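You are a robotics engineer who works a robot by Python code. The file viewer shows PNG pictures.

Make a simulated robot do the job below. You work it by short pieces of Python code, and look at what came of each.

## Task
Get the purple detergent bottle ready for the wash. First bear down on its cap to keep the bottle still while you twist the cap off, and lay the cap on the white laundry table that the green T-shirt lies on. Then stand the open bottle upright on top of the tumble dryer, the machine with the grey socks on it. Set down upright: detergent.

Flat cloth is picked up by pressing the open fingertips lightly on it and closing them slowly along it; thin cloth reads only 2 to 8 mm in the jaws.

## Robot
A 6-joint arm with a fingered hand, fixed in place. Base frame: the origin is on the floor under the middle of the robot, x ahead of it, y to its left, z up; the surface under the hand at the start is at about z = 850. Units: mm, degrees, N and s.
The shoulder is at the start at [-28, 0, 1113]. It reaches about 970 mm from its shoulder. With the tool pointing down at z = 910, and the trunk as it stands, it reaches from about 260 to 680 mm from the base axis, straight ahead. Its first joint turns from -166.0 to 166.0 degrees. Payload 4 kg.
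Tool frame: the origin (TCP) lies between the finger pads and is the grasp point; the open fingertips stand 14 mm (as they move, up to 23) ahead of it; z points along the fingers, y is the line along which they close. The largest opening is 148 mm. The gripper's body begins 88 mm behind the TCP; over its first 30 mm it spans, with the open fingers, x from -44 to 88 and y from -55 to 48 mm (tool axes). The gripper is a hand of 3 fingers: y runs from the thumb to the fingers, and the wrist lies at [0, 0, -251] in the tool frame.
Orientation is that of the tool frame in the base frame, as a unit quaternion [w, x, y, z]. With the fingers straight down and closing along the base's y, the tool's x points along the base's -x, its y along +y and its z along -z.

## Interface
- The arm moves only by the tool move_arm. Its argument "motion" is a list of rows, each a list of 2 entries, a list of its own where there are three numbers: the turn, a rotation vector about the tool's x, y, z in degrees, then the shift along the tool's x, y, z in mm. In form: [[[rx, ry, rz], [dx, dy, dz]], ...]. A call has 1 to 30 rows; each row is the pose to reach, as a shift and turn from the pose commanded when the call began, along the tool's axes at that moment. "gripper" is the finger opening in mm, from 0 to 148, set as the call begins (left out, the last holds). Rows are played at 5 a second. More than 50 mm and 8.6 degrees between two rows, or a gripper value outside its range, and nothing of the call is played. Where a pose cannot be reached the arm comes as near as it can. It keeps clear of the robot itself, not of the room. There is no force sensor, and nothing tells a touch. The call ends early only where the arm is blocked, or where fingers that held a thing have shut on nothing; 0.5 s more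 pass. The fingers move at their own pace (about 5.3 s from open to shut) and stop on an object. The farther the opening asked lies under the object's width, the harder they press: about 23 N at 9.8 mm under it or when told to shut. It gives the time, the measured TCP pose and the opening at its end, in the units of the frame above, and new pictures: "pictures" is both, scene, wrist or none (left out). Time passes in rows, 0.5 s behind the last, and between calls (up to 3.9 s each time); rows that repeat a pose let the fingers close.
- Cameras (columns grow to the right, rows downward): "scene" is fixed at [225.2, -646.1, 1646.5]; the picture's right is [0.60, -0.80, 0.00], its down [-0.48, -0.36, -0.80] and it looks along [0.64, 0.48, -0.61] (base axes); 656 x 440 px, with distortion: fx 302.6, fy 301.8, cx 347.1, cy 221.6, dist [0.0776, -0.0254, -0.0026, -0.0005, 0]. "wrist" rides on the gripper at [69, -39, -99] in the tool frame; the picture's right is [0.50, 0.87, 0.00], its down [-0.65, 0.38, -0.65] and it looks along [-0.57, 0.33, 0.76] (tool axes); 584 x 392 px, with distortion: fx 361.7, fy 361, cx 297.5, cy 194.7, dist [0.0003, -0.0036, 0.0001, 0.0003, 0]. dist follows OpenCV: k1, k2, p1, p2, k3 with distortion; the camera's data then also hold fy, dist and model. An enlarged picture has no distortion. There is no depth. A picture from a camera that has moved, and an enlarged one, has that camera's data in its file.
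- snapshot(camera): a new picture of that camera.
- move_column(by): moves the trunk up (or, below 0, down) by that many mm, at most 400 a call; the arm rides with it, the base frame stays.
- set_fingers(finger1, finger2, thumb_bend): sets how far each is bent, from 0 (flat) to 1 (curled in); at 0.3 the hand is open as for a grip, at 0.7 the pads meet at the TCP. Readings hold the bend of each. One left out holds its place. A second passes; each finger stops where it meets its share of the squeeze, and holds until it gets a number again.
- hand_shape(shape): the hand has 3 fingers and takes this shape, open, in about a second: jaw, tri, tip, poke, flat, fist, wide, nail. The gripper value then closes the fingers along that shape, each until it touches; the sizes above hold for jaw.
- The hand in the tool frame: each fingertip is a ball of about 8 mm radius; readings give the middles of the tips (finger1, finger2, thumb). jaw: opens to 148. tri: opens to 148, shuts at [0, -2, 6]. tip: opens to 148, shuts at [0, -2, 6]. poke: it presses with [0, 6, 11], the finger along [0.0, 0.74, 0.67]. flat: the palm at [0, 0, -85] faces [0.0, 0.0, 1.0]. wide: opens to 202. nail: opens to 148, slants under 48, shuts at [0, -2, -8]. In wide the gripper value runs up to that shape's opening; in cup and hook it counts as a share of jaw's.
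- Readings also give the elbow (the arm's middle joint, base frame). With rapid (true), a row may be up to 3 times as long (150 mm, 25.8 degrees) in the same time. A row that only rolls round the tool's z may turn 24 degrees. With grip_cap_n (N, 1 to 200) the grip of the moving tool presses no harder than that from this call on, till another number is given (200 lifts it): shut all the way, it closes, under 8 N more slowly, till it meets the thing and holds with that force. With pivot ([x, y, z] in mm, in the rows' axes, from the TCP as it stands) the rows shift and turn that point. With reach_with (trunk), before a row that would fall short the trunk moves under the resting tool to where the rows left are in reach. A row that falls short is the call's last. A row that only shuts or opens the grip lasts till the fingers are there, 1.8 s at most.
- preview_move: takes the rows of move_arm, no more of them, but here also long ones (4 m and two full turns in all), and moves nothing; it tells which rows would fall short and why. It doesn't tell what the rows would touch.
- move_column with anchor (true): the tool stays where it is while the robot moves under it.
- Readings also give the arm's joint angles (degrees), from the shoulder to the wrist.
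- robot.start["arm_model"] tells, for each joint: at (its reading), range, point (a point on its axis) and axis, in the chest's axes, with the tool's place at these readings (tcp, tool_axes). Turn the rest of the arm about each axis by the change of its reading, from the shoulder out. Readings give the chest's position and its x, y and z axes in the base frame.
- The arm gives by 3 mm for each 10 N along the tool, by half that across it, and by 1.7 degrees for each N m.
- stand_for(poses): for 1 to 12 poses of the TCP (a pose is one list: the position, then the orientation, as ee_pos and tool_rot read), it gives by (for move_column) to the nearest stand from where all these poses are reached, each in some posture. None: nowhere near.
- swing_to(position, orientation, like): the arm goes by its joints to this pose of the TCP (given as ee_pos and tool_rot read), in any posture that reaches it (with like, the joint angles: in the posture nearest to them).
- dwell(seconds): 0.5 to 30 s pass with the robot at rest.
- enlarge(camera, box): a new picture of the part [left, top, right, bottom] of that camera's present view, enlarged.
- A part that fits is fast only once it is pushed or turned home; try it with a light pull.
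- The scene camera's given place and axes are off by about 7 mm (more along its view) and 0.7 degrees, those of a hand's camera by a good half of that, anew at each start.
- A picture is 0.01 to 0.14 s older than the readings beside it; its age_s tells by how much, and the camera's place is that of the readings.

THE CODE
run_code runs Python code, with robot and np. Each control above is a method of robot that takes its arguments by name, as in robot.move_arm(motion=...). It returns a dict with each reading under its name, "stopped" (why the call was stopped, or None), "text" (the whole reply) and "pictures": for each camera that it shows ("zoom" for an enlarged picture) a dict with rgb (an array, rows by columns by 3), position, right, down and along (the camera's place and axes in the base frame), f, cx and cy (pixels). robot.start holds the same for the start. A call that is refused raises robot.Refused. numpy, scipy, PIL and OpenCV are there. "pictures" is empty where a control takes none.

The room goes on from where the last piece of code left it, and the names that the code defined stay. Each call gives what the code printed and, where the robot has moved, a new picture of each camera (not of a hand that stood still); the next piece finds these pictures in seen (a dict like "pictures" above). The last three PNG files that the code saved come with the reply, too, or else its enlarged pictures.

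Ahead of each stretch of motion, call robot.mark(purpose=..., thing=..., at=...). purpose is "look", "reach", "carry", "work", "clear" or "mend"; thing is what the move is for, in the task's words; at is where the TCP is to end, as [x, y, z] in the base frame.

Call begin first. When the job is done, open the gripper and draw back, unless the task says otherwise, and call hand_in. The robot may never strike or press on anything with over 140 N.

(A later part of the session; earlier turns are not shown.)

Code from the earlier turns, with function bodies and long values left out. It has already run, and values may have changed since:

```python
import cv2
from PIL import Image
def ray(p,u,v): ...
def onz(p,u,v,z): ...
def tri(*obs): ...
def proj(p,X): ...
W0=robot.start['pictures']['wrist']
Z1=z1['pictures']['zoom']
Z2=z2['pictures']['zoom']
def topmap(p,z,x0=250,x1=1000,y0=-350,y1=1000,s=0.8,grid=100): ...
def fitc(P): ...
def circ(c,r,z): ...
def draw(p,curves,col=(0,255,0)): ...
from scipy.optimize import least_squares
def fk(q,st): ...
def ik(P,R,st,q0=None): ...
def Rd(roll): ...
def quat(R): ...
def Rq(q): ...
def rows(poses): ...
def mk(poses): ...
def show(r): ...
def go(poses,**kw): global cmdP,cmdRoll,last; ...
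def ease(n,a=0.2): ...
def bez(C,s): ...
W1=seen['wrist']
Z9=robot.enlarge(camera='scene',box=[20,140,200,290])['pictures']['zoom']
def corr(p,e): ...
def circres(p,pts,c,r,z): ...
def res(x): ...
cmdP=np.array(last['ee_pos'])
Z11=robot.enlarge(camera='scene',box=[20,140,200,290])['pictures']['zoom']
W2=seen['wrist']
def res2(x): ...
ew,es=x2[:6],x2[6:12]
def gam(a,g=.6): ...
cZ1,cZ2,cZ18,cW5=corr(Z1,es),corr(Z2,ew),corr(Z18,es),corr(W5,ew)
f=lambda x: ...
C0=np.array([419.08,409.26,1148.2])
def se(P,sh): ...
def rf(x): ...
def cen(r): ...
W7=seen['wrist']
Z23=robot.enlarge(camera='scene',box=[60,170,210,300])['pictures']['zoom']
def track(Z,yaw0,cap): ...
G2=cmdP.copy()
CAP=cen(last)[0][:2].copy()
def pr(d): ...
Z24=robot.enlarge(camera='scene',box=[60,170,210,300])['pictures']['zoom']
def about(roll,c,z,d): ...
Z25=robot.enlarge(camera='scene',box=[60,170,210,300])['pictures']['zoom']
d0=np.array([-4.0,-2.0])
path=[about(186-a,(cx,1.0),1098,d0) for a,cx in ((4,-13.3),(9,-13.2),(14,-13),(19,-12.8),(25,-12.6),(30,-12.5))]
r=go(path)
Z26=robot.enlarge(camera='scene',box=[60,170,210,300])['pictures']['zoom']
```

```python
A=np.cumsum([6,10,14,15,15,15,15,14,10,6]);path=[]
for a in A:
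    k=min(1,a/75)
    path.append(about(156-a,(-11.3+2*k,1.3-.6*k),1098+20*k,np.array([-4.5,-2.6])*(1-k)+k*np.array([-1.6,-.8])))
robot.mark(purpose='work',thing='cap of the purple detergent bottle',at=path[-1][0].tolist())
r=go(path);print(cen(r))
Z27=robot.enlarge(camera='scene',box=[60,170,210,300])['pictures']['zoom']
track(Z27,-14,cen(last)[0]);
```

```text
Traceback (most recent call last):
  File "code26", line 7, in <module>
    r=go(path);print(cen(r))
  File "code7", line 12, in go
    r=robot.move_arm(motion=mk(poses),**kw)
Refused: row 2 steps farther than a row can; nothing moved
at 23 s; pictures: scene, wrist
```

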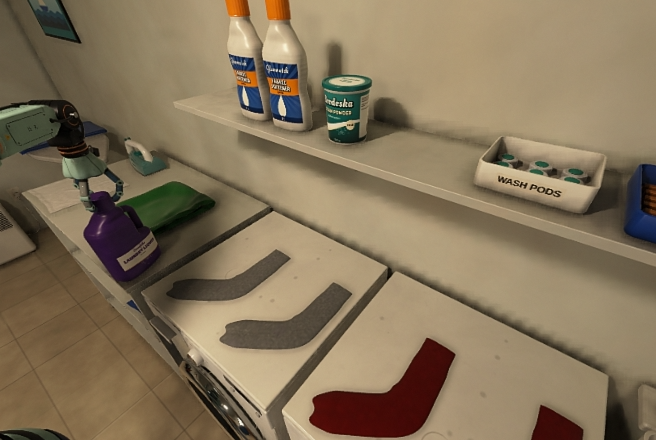

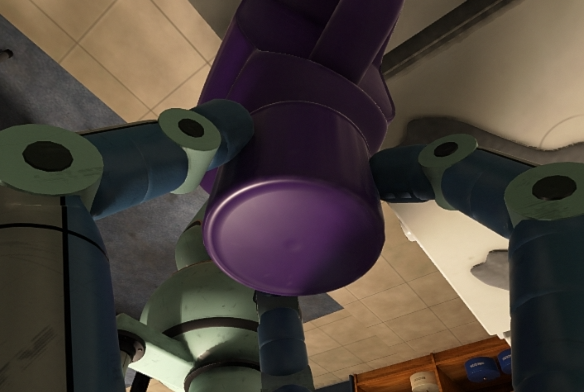

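```python
A=np.cumsum([5]+[8.45]*13+[5.15]);path=[]
for a in A:
    k=min(1,a/75)
    path.append(about(156-a,(-11.3+2*k,1.3-.6*k),1098+20*k,np.array([-4.5,-2.6])*(1-k)+k*np.array([-1.6,-.8])))
robot.mark(purpose='work',thing='cap of the purple detergent bottle',at=path[-1][0].tolist())
r=go(path);print(cen(r))
Z27=robot.enlarge(camera='scene',box=[60,170,210,300])['pictures']['zoom']
track(Z27,-14,cen(last)[0]);
```

```text
t 26.9 ee [405.3, 418.0, 1129.9] cmd [ 404.96  419.97 1118.  ] d [ 0.34 -1.97 11.9 ] roll cmd 35.99999999999997 rot err [-0.72, -0.37, 0.62]
 gap 53.9 bend [0.6, 0.54, 0.56] tips [[20.0, 20.4, 3.0], [-37.6, 12.4, 3.0], [0.2, -31.1, 3.2]] 
 q [-47.1, 30.8, 0.0, 61.8, -6.4, 81.3, -5.7] stopped None chest [-58.3, -1.8, 1118.4]
(array([ 411.35,  414.92, 1126.89]), array([-6.67,  1.1 ]), np.float64(32.9))
tilt xy, yaw, cap shift [  0.04   0.02 -16.48  -7.67   5.79] cost 64.5
at 27 s; pictures: scene, wrist, 089_zoom.png
```

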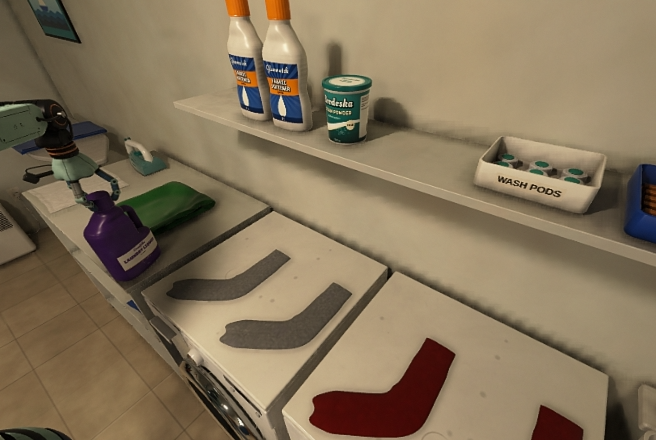

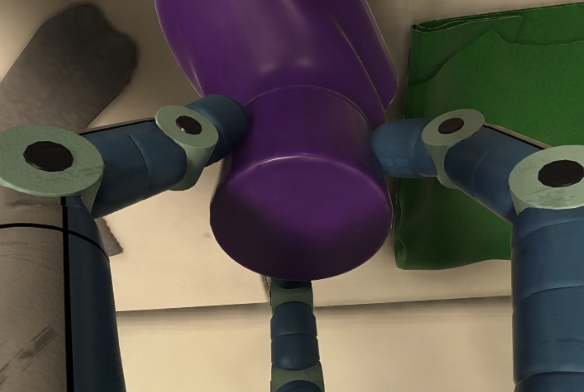

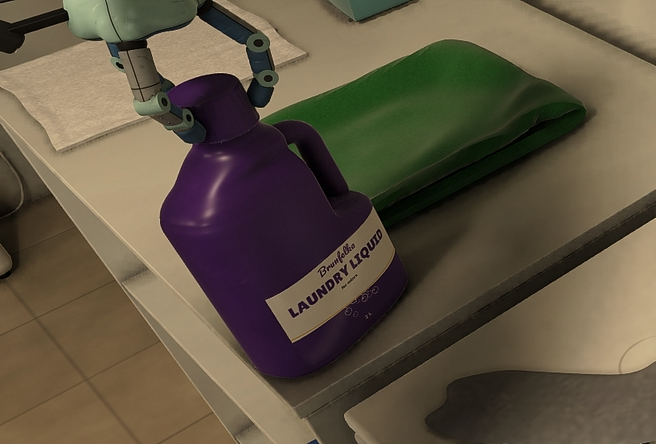

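```python
W8=seen['wrist'];CAP=np.array([411.4,414.7])
A=np.cumsum([4.5]+[8.45]*18+[3.4]);path=[]
for a in A:
    k=a/160;k2=min(1,a/60)
    path.append(about(36-a,(-6.7+1.2*k,1.1-.4*k),1118+10*k,np.array([-.3,-1.6])*(1-k2)+k2*np.array([-.8,-.7])))
robot.mark(purpose='work',thing='cap of the purple detergent bottle',at=path[-1][0].tolist())
r=go(path);print(cen(r))
Z28=robot.enlarge(camera='scene',box=[60,170,210,300])['pictures']['zoom']
track(Z28,-14,cen(last)[0]);
```

```text
t 31.3 ee [416.3, 410.6, 1132.5] cmd [ 415.86  411.23 1128.  ] d [ 0.44 -0.63  4.5 ] roll cmd -124.0 rot err [0.25, -0.26, 0.31]
 gap 53.6 bend [0.59, 0.54, 0.56] tips [[23.1, 17.5, 3.7], [-34.8, 15.3, 5.5], [-0.3, -32.1, 5.3]] 
 q [-45.7, 31.4, 0.0, 60.0, -5.8, 82.7, -167.6] stopped None chest [-57.2, -1.0, 1117.7]
(array([ 412.93,  414.69, 1127.69]), array([-5.25,  0.55]), np.float64(33.0))
tilt xy, yaw, cap shift [  0.13   0.33 -16.18  -6.54   5.53] cost 68.4
at 31 s; pictures: scene, wrist, 092_zoom.png
```

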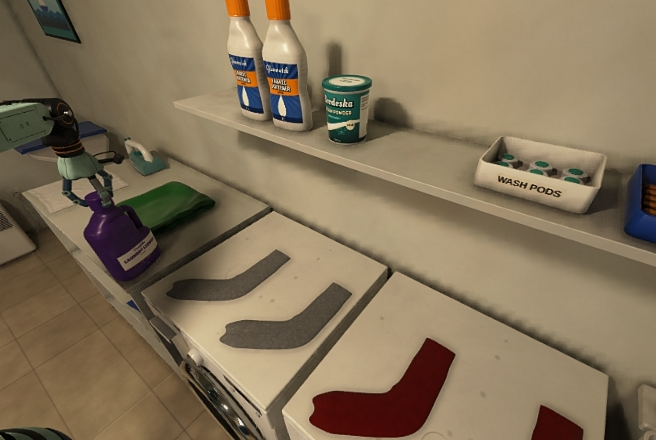

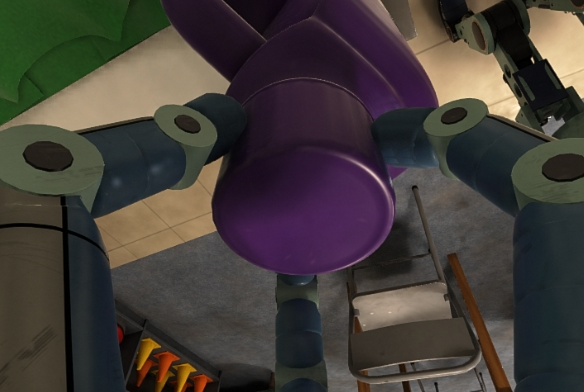

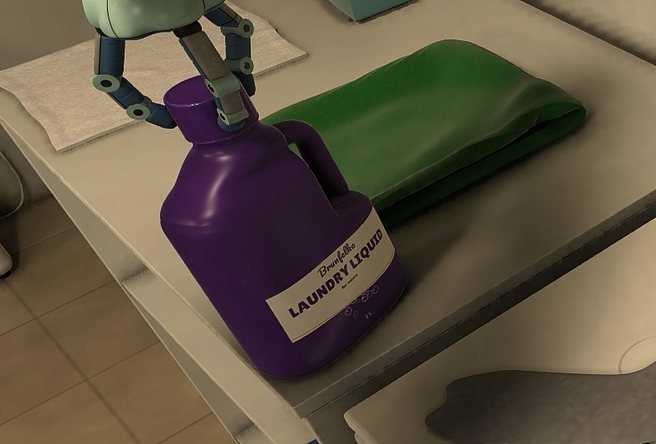

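```python
W9=seen['wrist']
P=cmdP+[-1,0,0]
robot.mark(purpose='work',thing='cap of the purple detergent bottle',at=[P[0],P[1],1142])
r=go([((P[0],P[1],z),-124) for z in (1133,1138,1142)]);print(cen(r))
Z29=robot.enlarge(camera='scene',box=[60,170,210,300])['pictures']['zoom']
track(Z29,-14,cen(last)[0]);
Image.fromarray(gam(np.hstack([z['rgb'][50:400,140:420] for z in (Z23,Z28,Z29)]))).resize((1680,700),Image.BICUBIC).save('m1.png')
```

```text
t 32.3 ee [415.2, 411.4, 1140.9] cmd [ 414.86  411.23 1142.  ] d [ 0.34  0.17 -1.1 ] roll cmd -124.0 rot err [-0.01, -0.26, 0.05]
 gap 53.2 bend [0.59, 0.54, 0.56] tips [[23.1, 17.5, 3.7], [-34.8, 15.3, 5.5], [-0.3, -32.1, 5.3]] 
 q [-45.9, 31.3, 0.0, 58.6, -5.7, 84.4, -167.8] stopped None chest [-56.3, -0.2, 1118.2]
(array([ 411.8 ,  415.46, 1136.09]), array([-5.25,  0.55]), np.float64(33.0))
tilt xy, yaw, cap shift [ -0.09   0.12 -16.24  -7.3    6.08] cost 66.4
at 32 s; pictures: scene, wrist, m1.png
```

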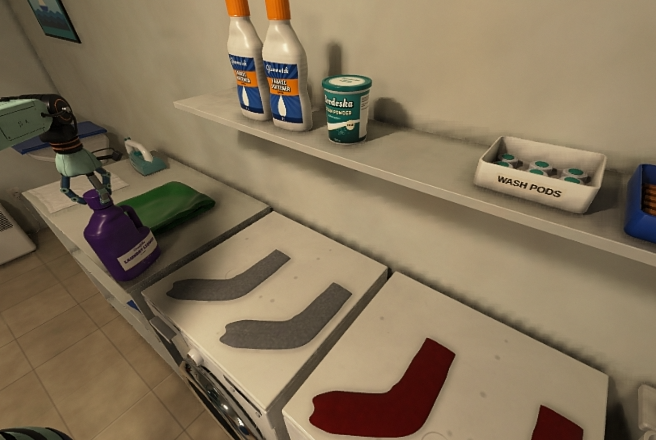

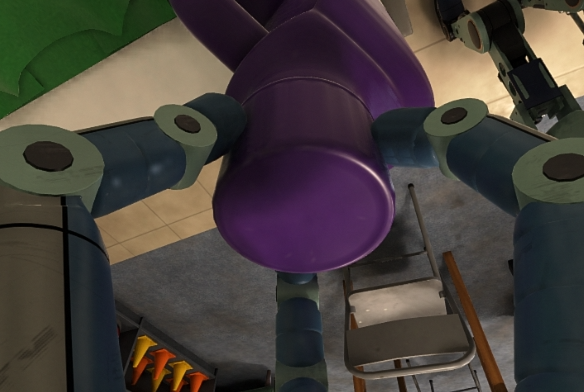

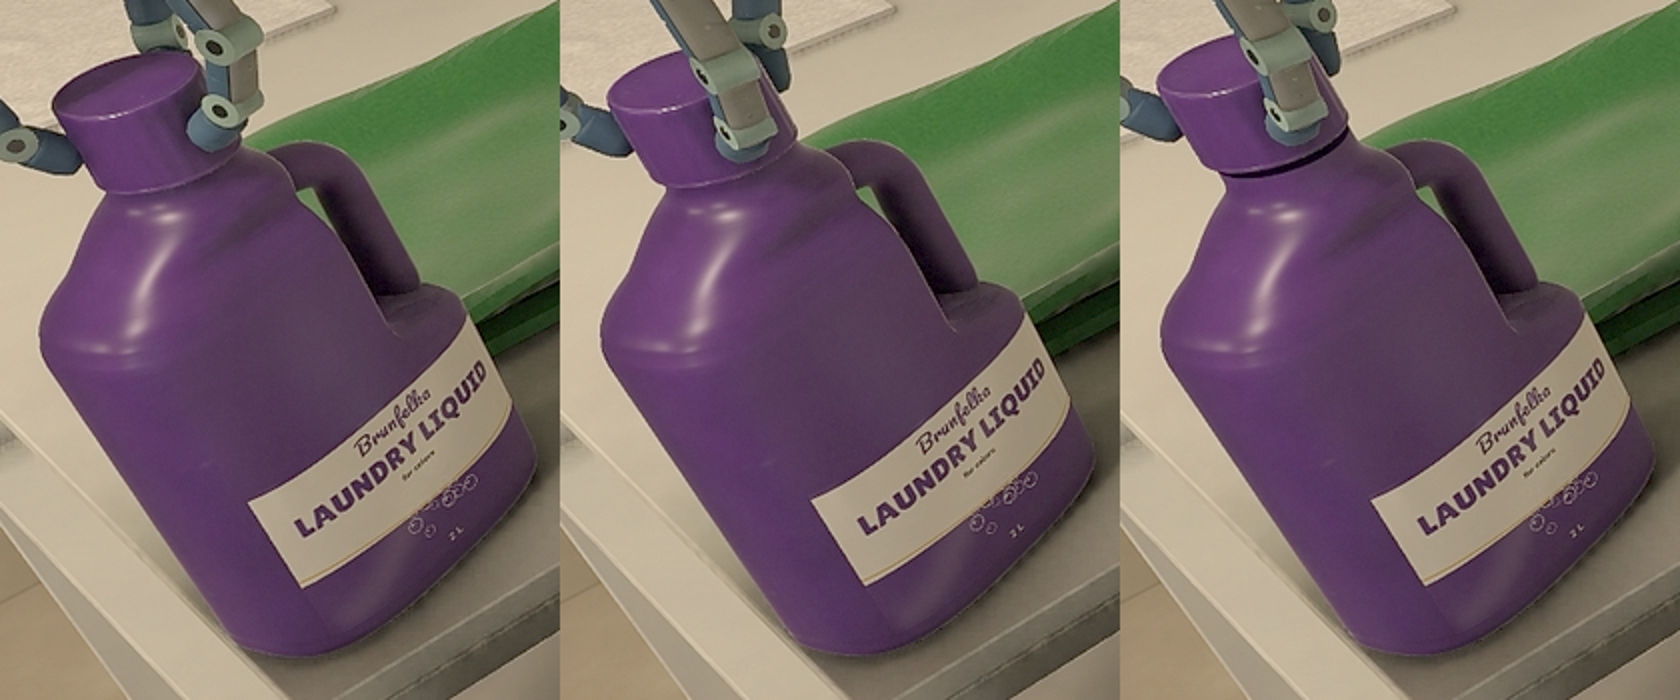

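```python
W10=seen['wrist']
Z30=robot.enlarge(camera='scene',box=[0,70,200,220])['pictures']['zoom']
p,R,pts=fk(last['joint angles'],last);print(p,pts[3],pts[5])
el,wr=pts[3],pts[5];u=(wr-el)/np.linalg.norm(wr-el);v=np.cross([0,0,1],u);v/=np.linalg.norm(v);w=np.cross(u,v)
a=np.linspace(0,2*np.pi,40)[:,None]
cs=[wr-u*t+50*(np.cos(a)*v+np.sin(a)*w) for t in (0,60,120,180)]+[np.array([wr-v*60,wr+v*60])]
Image.fromarray(draw(corr(Z30,es),cs)).resize((1312,888)).save('m1.png')
Image.fromarray(np.hstack([topmap(corr(Wx,ew),853,250,650,300,750,1.3,50) for Wx in (W10,W8,W0)])).save('m2.png')
print(tri((corr(W8,ew),412,26),(corr(W0,ew),0,0)) if 0 else '')
print('table corner',tri((corr(W7,ew),408,56),(corr(Z1,es),297,408)),tri((corr(W2,ew),406,58),(corr(Z2,ew),330,-2)))
```

```text
[ 415.5   411.6  1141.46] [ 172.67  162.78 1388.37] [ 416.21  410.97 1392.21]

table corner (array([347.39, 308.9 , 866.26]), [16.4, 16.4]) (array([347.18, 311.13, 870.38]), [21.7, 21.7])
at 32 s; pictures: m1.png, m2.png
```

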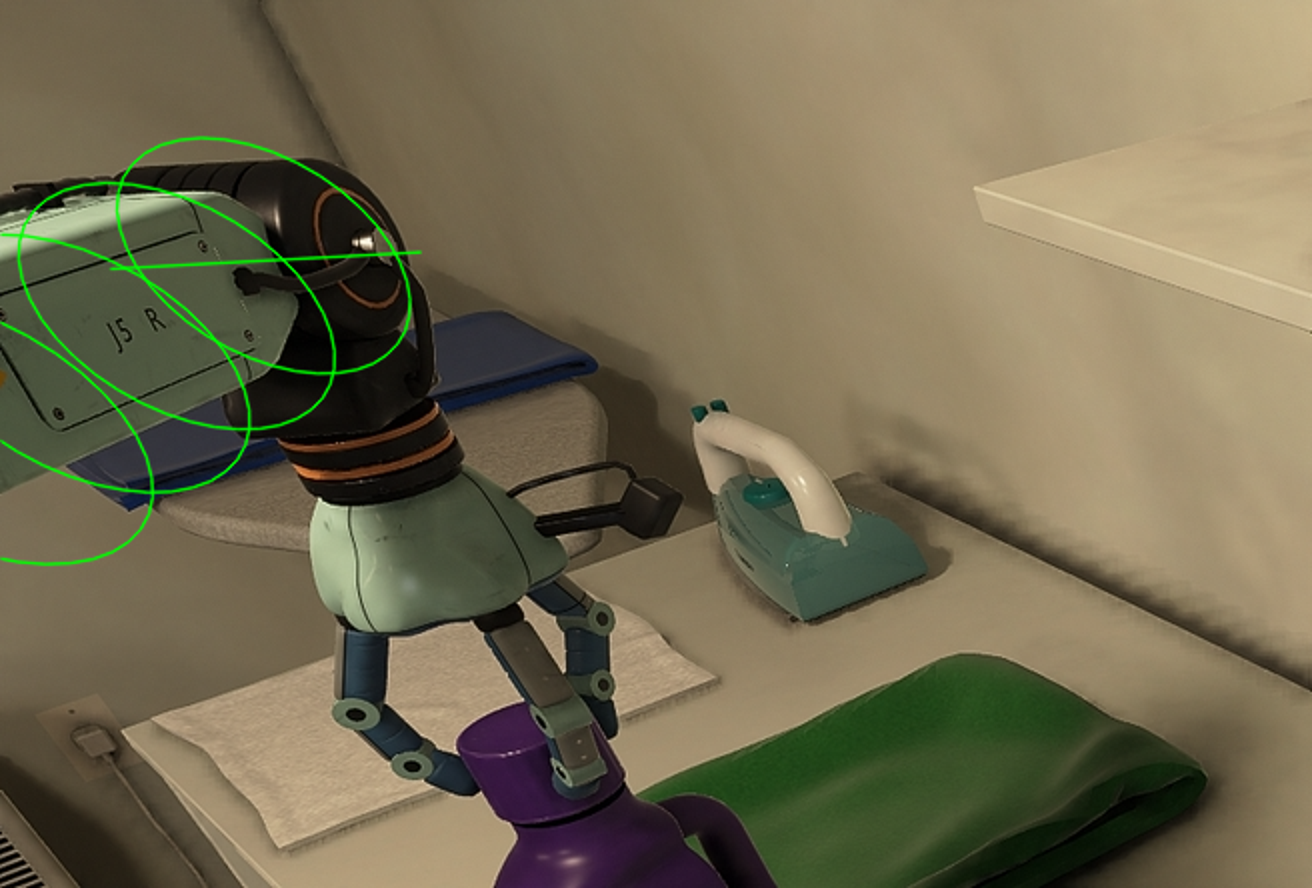

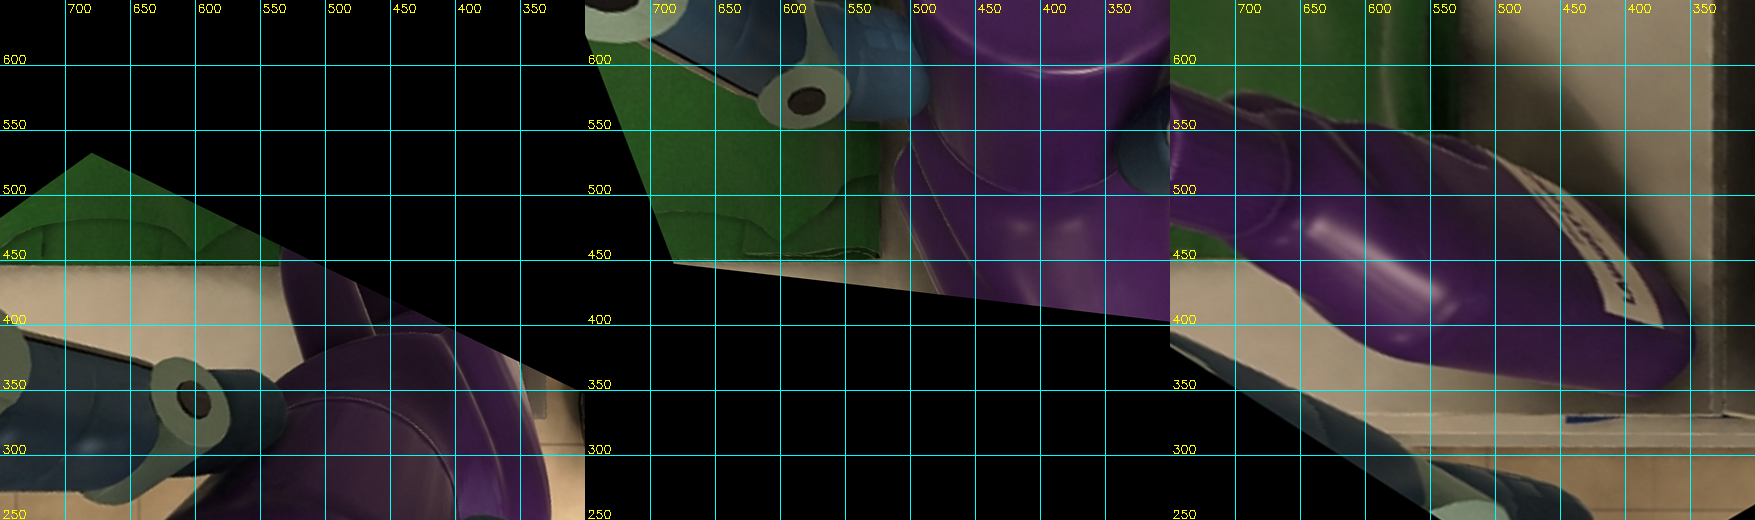

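```python
for z in (845,850,855,860,865):
    print(z,[round(onz(corr(Wx,ew),u,v,z)[0],1) for Wx,u,v in ((W7,100,78),(W1,30,59),(W2,50,75),(Z2,380,33),(Z2,500,119))], onz(corr(Z1,es),200,302,z)[0].round(1))
P0=cmdP.copy()
up=[(P0[0],P0[1],z) for z in (1150,1163,1176)]
s=ease(17,0.22)
arc=bez([(P0[0],P0[1],1176),(P0[0],P0[1],1230),(375,500,1215),(352,575,1170),(378,570,1020),(383,572,960),(383,572,888)],s)
path=[(np.array(p),-124) for p in list(up)+list(arc)]
for p,_ in path: print(p, np.linalg.norm(p[:2]-CAP).round(), ik(p,Rd(-124),last)[0].round())
pv=robot.preview_move(motion=mk(path))['text'];print(pv)
```

```text
845 [np.float64(324.2), np.float64(327.4), np.float64(325.7), np.float64(330.1), np.float64(330.7)] 342.6
850 [np.float64(326.4), np.float64(329.4), np.float64(327.9), np.float64(329.7), np.float64(330.3)] 341.9
855 [np.float64(328.6), np.float64(331.3), np.float64(330.1), np.float64(329.3), np.float64(329.9)] 341.1
860 [np.float64(330.8), np.float64(333.3), np.float64(332.3), np.float64(328.9), np.float64(329.5)] 340.4
865 [np.float64(333.0), np.float64(335.3), np.float64(334.5), np.float64(328.5), np.float64(329.1)] 339.6
[ 414.86  411.23 1150.  ] 5.0 [ -46.   31.   -0.   57.   -6.   86. -168.]
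[ 414.86  411.23 1163.  ] 5.0 [ -46.   31.    0.   55.   -6.   88. -168.]
[ 414.86  411.23 1176.  ] 5.0 [ -46.   32.    0.   52.   -6.   90. -168.]
[ 414.74  411.48 1180.28] 5.0 [ -46.   32.    0.   51.   -6.   91. -168.]
[ 412.87  415.77 1192.12] 2.0 [ -47.   33.    0.   48.   -6.   94. -168.]
[ 405.88  432.46 1202.8 ] 19.0 [ -49.   35.    0.   42.   -6.   97. -166.]
[ 395.26  459.94 1201.47] 48.0 [ -51.   40.   -0.   35.   -7.  101. -164.]
[ 385.83  487.54 1188.38] 77.0 [ -53.   44.   -0.   28.   -7.  102. -162.]
[ 379.09  511.02 1167.69] 102.0 [ -55.   49.    0.   24.   -7.  103. -161.]
[ 374.99  529.82 1142.05] 121.0 [ -56.   52.    0.   22.   -7.  101. -160.]
[ 373.13  544.16 1113.42] 135.0 [ -57.   53.   -0.   24.   -7.   98. -159.]
[ 373.    554.65 1083.1 ] 145.0 [ -57.   55.   -0.   27.   -7.   94. -158.]
[ 374.11  562.   1051.88] 152.0 [ -57.   56.    0.   30.   -7.   90. -158.]
[ 376.03  566.85 1020.2 ] 156.0 [ -56.   57.   -0.   32.   -7.   86. -157.]
[378.35 569.75 988.32] 159.0 [ -56.   59.   -0.   34.   -7.   82. -157.]
[380.63 571.24 956.33] 160.0 [ -56.   60.    0.   36.   -7.   79. -157.]
[382.24 571.8  926.62] 160.0 [ -55.   62.    0.   38.   -7.   76. -157.]
[382.86 571.96 905.17] 160.0 [ -55.   63.   -0.   39.   -7.   73. -157.]
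[382.99 572.   892.29] 160.0 [ -55.   64.    0.   39.   -7.   72. -157.]
[383. 572. 888.] 160.0 [ -55.   64.   -0.   39.   -7.   72. -157.]
every row is in reach
fingertips at the last pose, as now bent (base frame): [[382.0, 544.0, 883.0], [352.0, 593.0, 882.0], [410.0, 590.0, 882.0]]
at 32 s; pictures: scene, wrist
```

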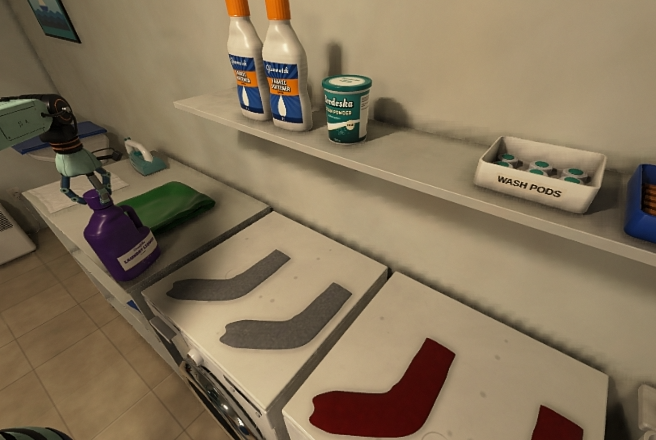

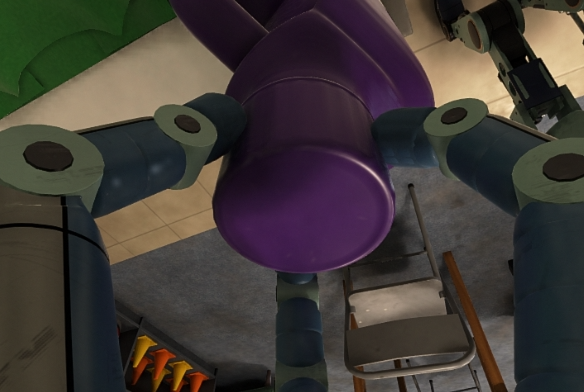

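```python
def along(Q,s):
    Q=np.array(Q,float);L=np.r_[0,np.cumsum(np.linalg.norm(np.diff(Q,axis=0),axis=1))]
    return np.stack([np.interp(s*L[-1],L,Q[:,i]) for i in range(3)],1)
Q=np.vstack([P0,bez([(P0[0],P0[1],1176),(P0[0],P0[1],1230),(375,500,1215),(352,575,1170),(378,570,1020),(383,572,960),(383,572,886)],np.linspace(0,1,200))])
path=[(p,-124) for p in along(Q,ease(20,0.28))]
robot.mark(purpose='carry',thing='cap of the purple detergent bottle',at=[383,572,875])
r=go(path);print(cen(r))
Z31=robot.enlarge(camera='scene',box=[20,140,200,290])['pictures']['zoom']
```

```text
t 36.6 ee [382.8, 571.7, 884.4] cmd [383. 572. 886.] d [-0.2 -0.3 -1.6] roll cmd -124.0 rot err [0.26, -0.01, -0.05]
 gap 53.1 bend [0.59, 0.54, 0.56] tips [[23.3, 19.4, 3.9], [-34.8, 13.9, 5.2], [-0.3, -32.1, 5.3]] 
 q [-54.8, 64.6, 0.0, 39.3, -7.1, 71.3, -157.1] stopped None chest [-56.3, -0.2, 1118.2]
(array([379.71, 574.75, 879.6 ]), array([-4.26,  0.87]), np.float64(33.2))
at 37 s; pictures: scene, wrist, 101_zoom.png
```

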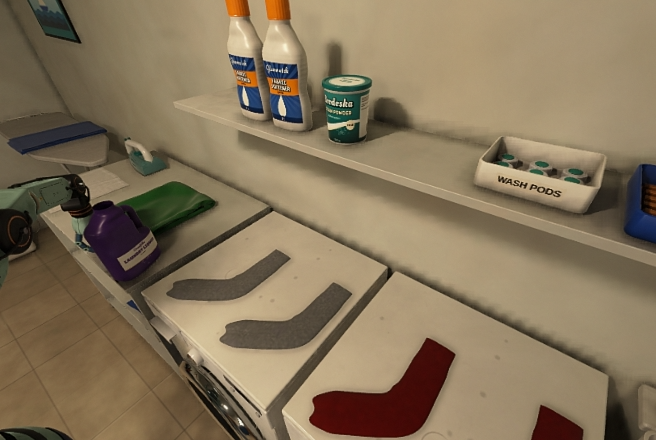

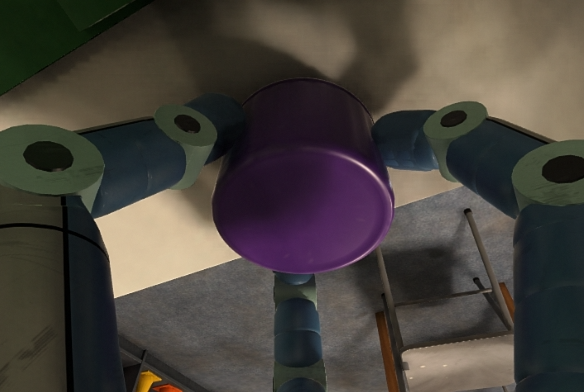

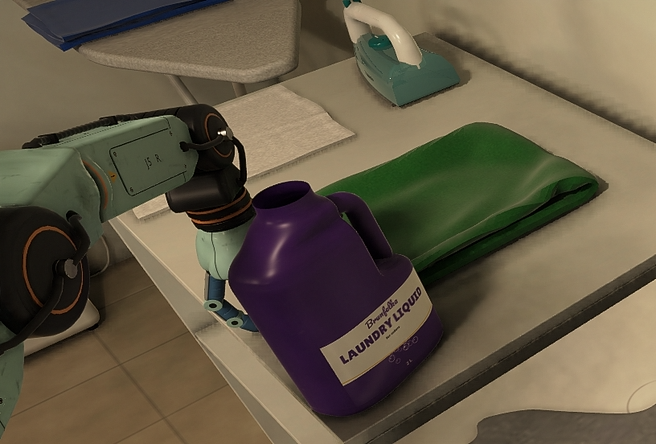

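```python
W11=seen['wrist']
for z in (845,850,855,860):
    print(z,[onz(corr(W11,ew),u,v,z)[0].round(1) for u,v in ((116,298),(240,259),(460,187),(5,92),(140,8))])
Z32=robot.enlarge(camera='scene',box=[65,180,175,254])['pictures']['zoom']
Image.fromarray(gam(Z32['rgb'][60:400,90:560])).resize((1410,1020),Image.BICUBIC).save('m1.png')
Z33=robot.enlarge(camera='scene',box=[60,170,210,300])['pictures']['zoom']
track(Z33,-16,np.array([411.6,415.2]))
Image.fromarray(gam(Z33['rgb'][70:400,130:440])).resize((930,990),Image.BICUBIC).save('m2.png')
```

```text
845 [np.float64(313.5), np.float64(312.7), np.float64(313.4), np.float64(446.5), np.float64(446.4)]
850 [np.float64(318.5), np.float64(317.7), np.float64(318.4), np.float64(446.7), np.float64(446.6)]
855 [np.float64(323.5), np.float64(322.7), np.float64(323.4), np.float64(446.9), np.float64(446.9)]
860 [np.float64(328.5), np.float64(327.7), np.float64(328.4), np.float64(447.1), np.float64(447.1)]
tilt xy, yaw, cap shift [ -0.03   0.08 -16.23  -7.39   5.93] cost 66.6
at 37 s; pictures: m1.png, m2.png
```

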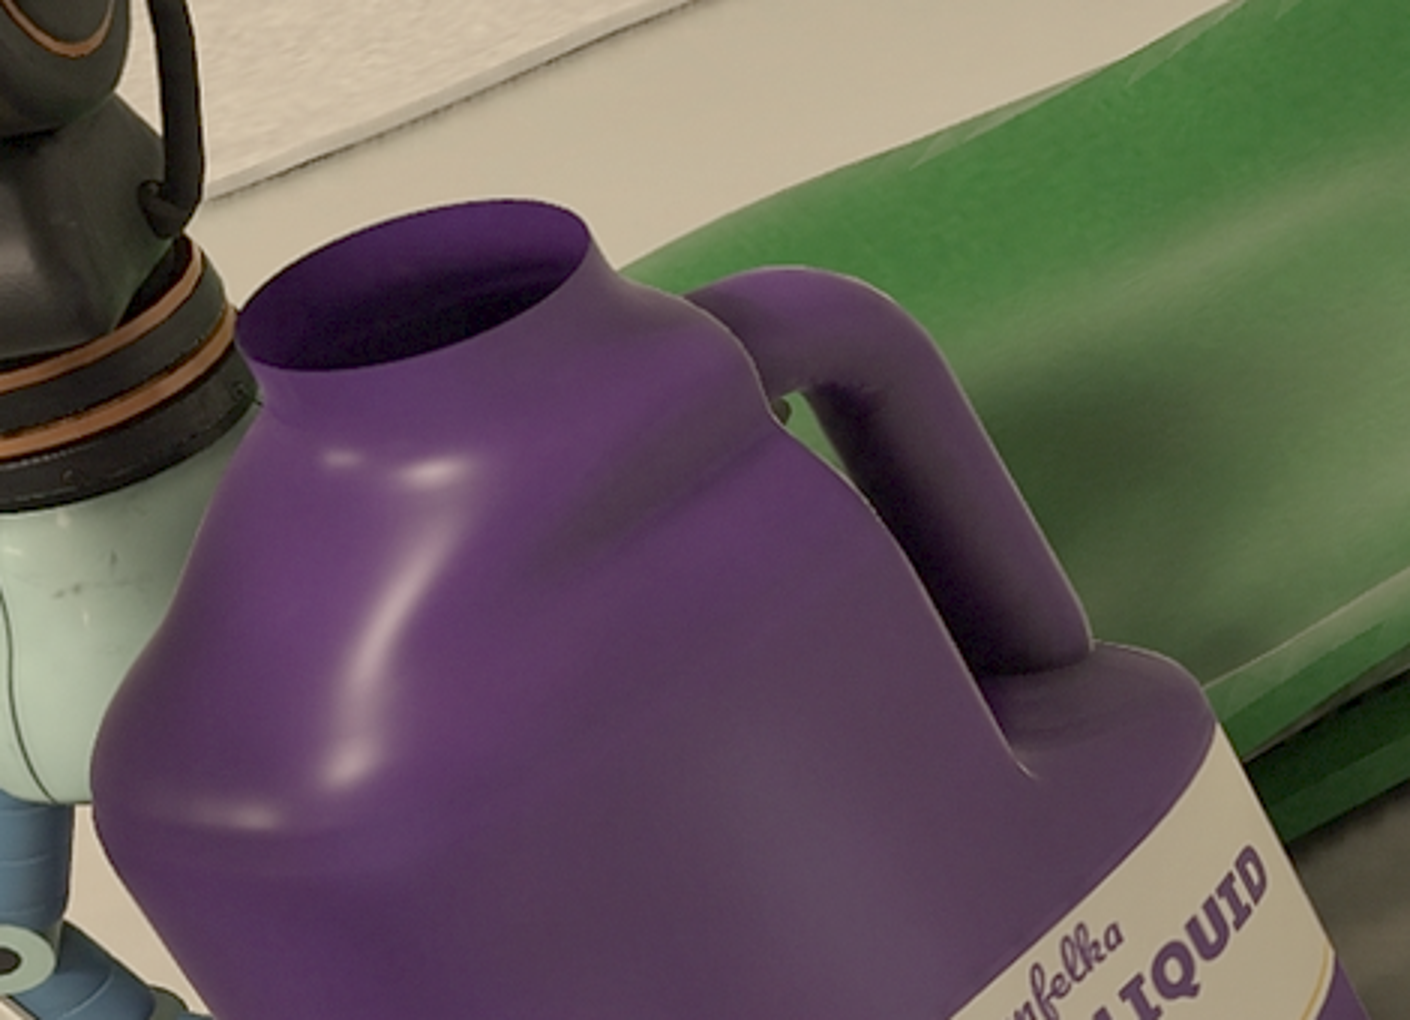

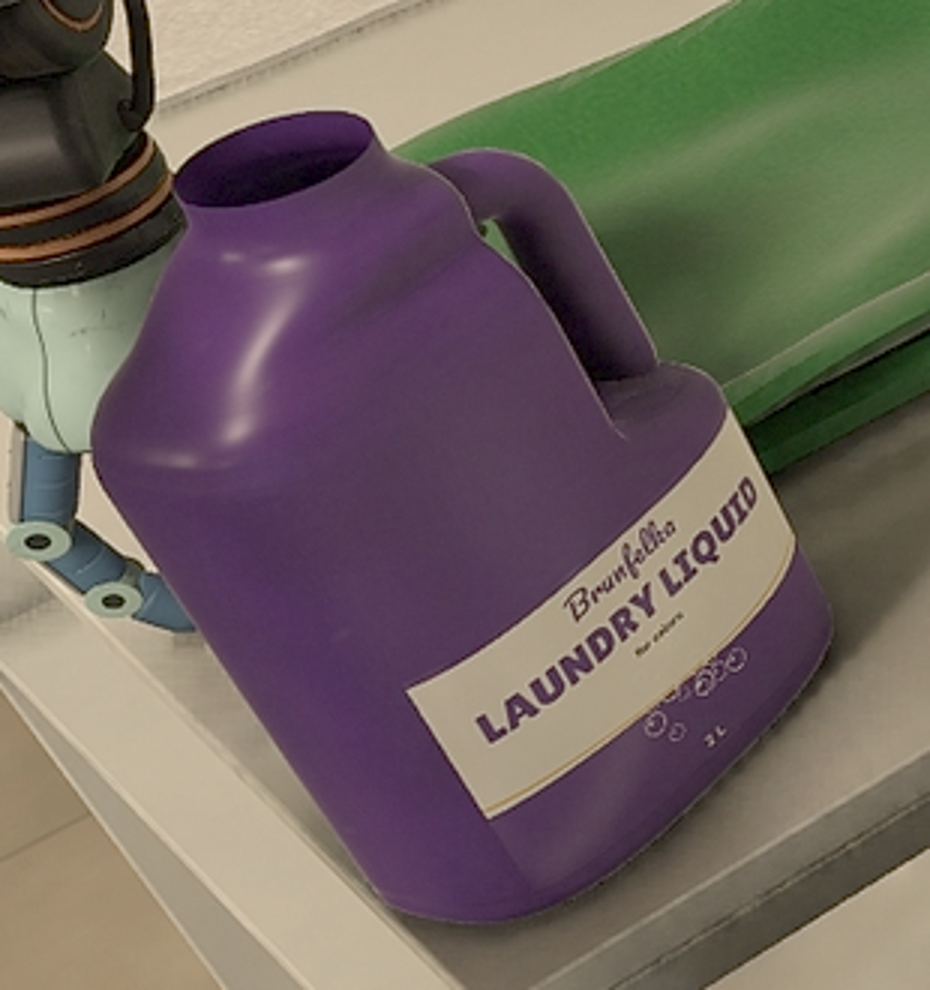

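```python
robot.mark(purpose='carry',thing='cap of the purple detergent bottle',at=[384,572,877])
r=go([((384,572,z),-124) for z in (882.5,879.5,877)]);print(cen(r))
```

```text
t 37.4 ee [383.7, 572.2, 882.4] cmd [384. 572. 877.] d [-0.3  0.2  5.4] roll cmd -124.0 rot err [0.35, -0.32, 0.05]
 gap 53.2 bend [0.59, 0.54, 0.56] tips [[23.3, 19.4, 3.9], [-34.8, 13.9, 5.2], [-0.3, -32.1, 5.3]] 
 q [-54.7, 64.9, 0.0, 39.1, -7.0, 71.0, -157.3] stopped None chest [-58.2, 0.1, 1117.4]
(array([380.61, 575.28, 877.62]), array([-4.26,  0.87]), np.float64(33.2))
at 37 s; pictures: scene, wrist
```

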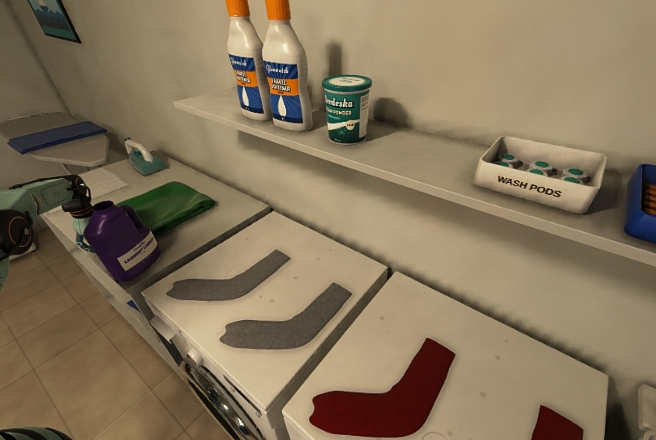

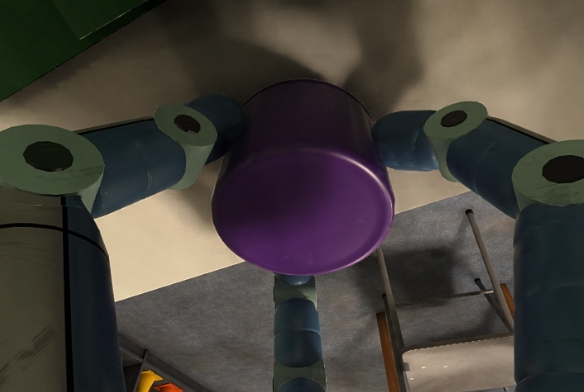

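```python
cZ32=corr(Z32,es)
rim=(np.array([(234,338),(250,300),(300,262),(380,225),(450,205),(515,199),(570,209),(591,240),(570,283),(510,322),(430,353),(350,369),(280,368)])+.5)/3-.5+[90,60]
B=np.array([411.6,415.2])
s3=least_squares(lambda x:np.r_[circres(cZ32,rim,x[:2],x[2],x[3]),(x[:2]-B)/.7],[411.6,415.2,25,1118]);print(s3.x,s3.cost)
def sec(c,th,a0,a1,b,z,n=3):
    t=np.linspace(0,2*np.pi,120);u=np.array([np.cos(np.radians(th)),np.sin(np.radians(th))]);v=np.array([-u[1],u[0]])
    x=np.sign(np.cos(t))*np.abs(np.cos(t))**(2/n)*(a1-a0)/2+(a0+a1)/2;y=np.sign(np.sin(t))*np.abs(np.sin(t))**(2/n)*b
    return np.c_[c+x[:,None]*u+y[:,None]*v,np.full(len(t),z)]
def up(p,k,box):
    q=dict(p);l,t,r_,b=box;q['rgb']=np.array(Image.fromarray(gam(p['rgb'][t:b,l:r_])).resize((int((r_-l)*k),int((b-t)*k)),Image.BICUBIC))
    q['f']=p['f']*k;q['fy']=p.get('fy',p['f'])*k;q['cx']=(p['cx']-l+.5)*k-.5;q['cy']=(p['cy']-t+.5)*k-.5;return q
def model(c,th):
    zt=s3.x[3];r_=s3.x[2]
    return [circ(c,r_,zt),circ(c,r_,zt-10),sec(c,th,-77,77,43,865),sec(c,th,-77,77,43,965),sec(c,th,-77,40,43,1020),sec(c,th,-77,40,43,1050)]
Image.fromarray(draw(up(cZ32,2.5,(90,60,560,440)),model(B,24))).save('m1.png')
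Image.fromarray(np.hstack([draw(up(corr(Z33,es),2.4,(140,70,430,400)),model(B,24)),draw(up(cZ18,2.4,(140,70,430,400)),model(np.array([414,409.3]),56))])).save('m2.png')
Image.fromarray(draw(up(cZ2,3,(250,20,530,370)),model(C0[:2],40))).save('m3.png')
```

```text
[ 413.27  414.9    26.04 1114.13] 4.577436422845684
at 37 s; pictures: m1.png, m2.png, m3.png
```

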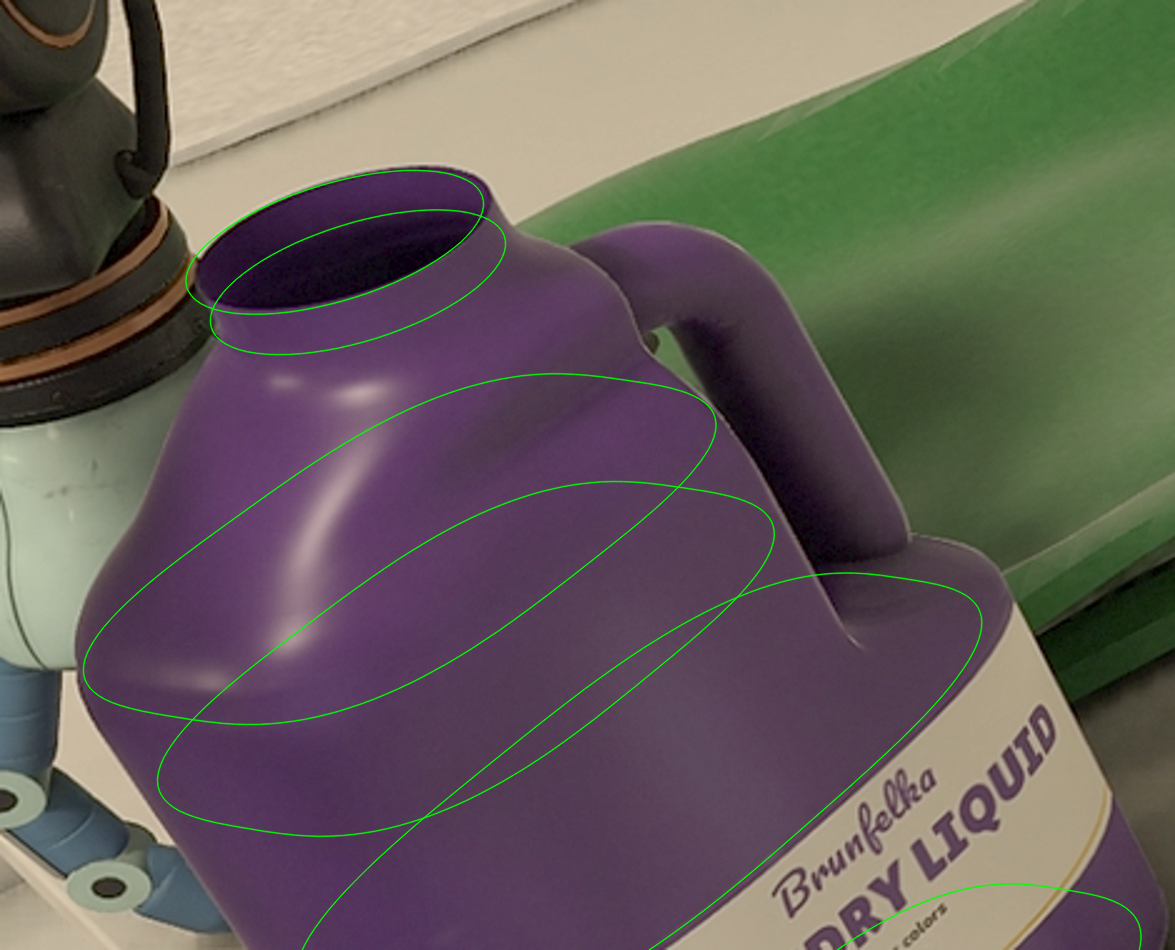

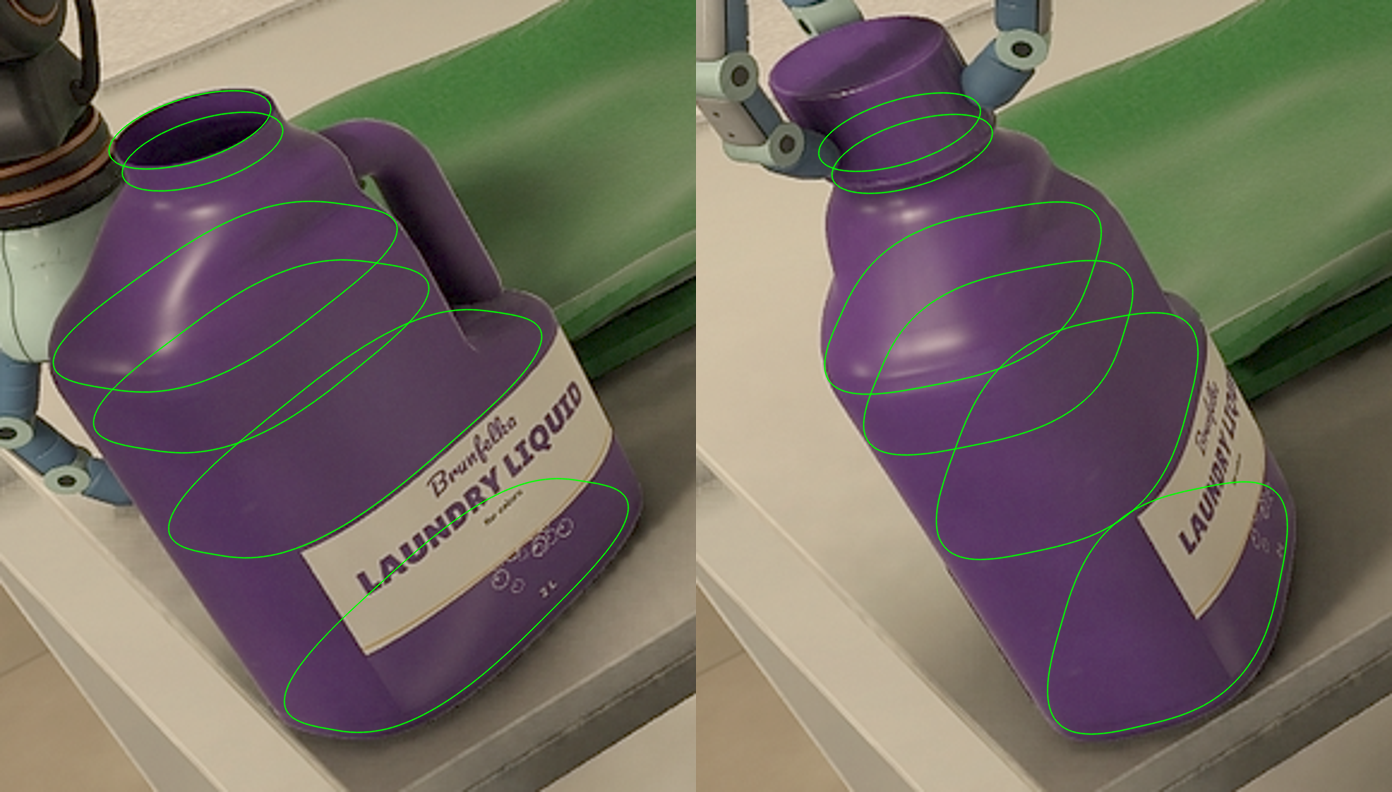

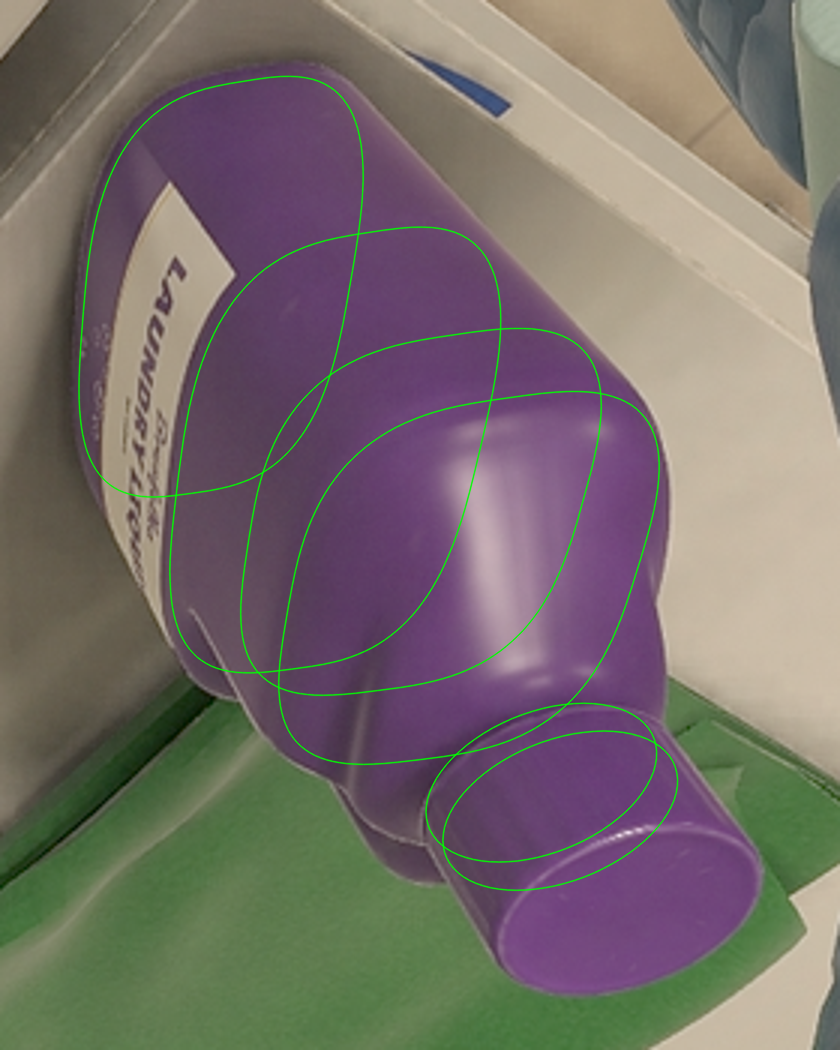

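```python
def onplane(p,u,v,P,n):
    o,d=ray(p,u,v);return o+d*((P-o)@n)/(d@n)
for Z,ee,pts in ((Z11,[419.9,408.1,1132.7],[(192,122),(188,170),(212,195),(234,204)]),(Z9,[423.7,438.4,1182.3],[(158,63),(147,114),(168,146),(189,156)])):
    er=Rd(208)@[-.866,.5,0];n=np.cross(er,[0,0,1]);ee=np.array(ee)
    print([(round((X-ee)@er,1),round(ee[2]-X[2],1)) for X in [onplane(corr(Z,es),u,v,ee-np.array([0,9,0])*k,n) for (u,v),k in zip(pts,(0,1,1,0))]])
# refine the bottle's heading from the handle, seen from straight above in W-pictures, and its width
for Wx,nm in ((W7,'W7'),(W9,'W9'),(W10,'W10')): print(nm,Wx['position'])
ims=[]
for Wx in (W7,W8,W10):
    im=gam(topmap(corr(Wx,ew),1045,300,520,310,530,2.5,50))
    for cv in (sec(B,24,-81,81,46,0,2.8),np.array([np.r_[B-100*np.array([.914,.407]),0],np.r_[B+100*np.array([.914,.407]),0]])):
        cv2.polylines(im,[np.round(np.c_[(530-cv[:,1])*2.5,(520-cv[:,0])*2.5]).astype(np.int32)],False,(0,255,0))
    ims.append(im)
Image.fromarray(np.hstack(ims)).save('m1.png')
ims=[]
for p in (corr(seen['scene'],es),corr(W0,ew)):
    im=topmap(p,851,330,950,-320,320,1,100)
    for cv in (sec(np.array([605,-82]),0,-81,81,46,0,2.8),):
        cv2.polylines(im,[np.round(np.c_[(320-cv[:,1]),(950-cv[:,0])]).astype(np.int32)],False,(255,0,0))
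    ims.append(im)
Image.fromarray(np.hstack(ims)).save('m2.png')
```

```text
[(np.float64(41.1), np.float64(-86.8)), (np.float64(65.6), np.float64(-49.3)), (np.float64(60.2), np.float64(-17.5)), (np.float64(47.2), np.float64(4.3))]
[(np.float64(38.9), np.float64(-87.1)), (np.float64(68.9), np.float64(-49.9)), (np.float64(68.6), np.float64(-15.0)), (np.float64(57.3), np.float64(5.2))]
W7 [ 496.6  410.5 1229.9]
W9 [ 486.3  376.4 1230.7]
W10 [ 486.3  377.5 1238.1]
at 37 s; pictures: m1.png, m2.png
```

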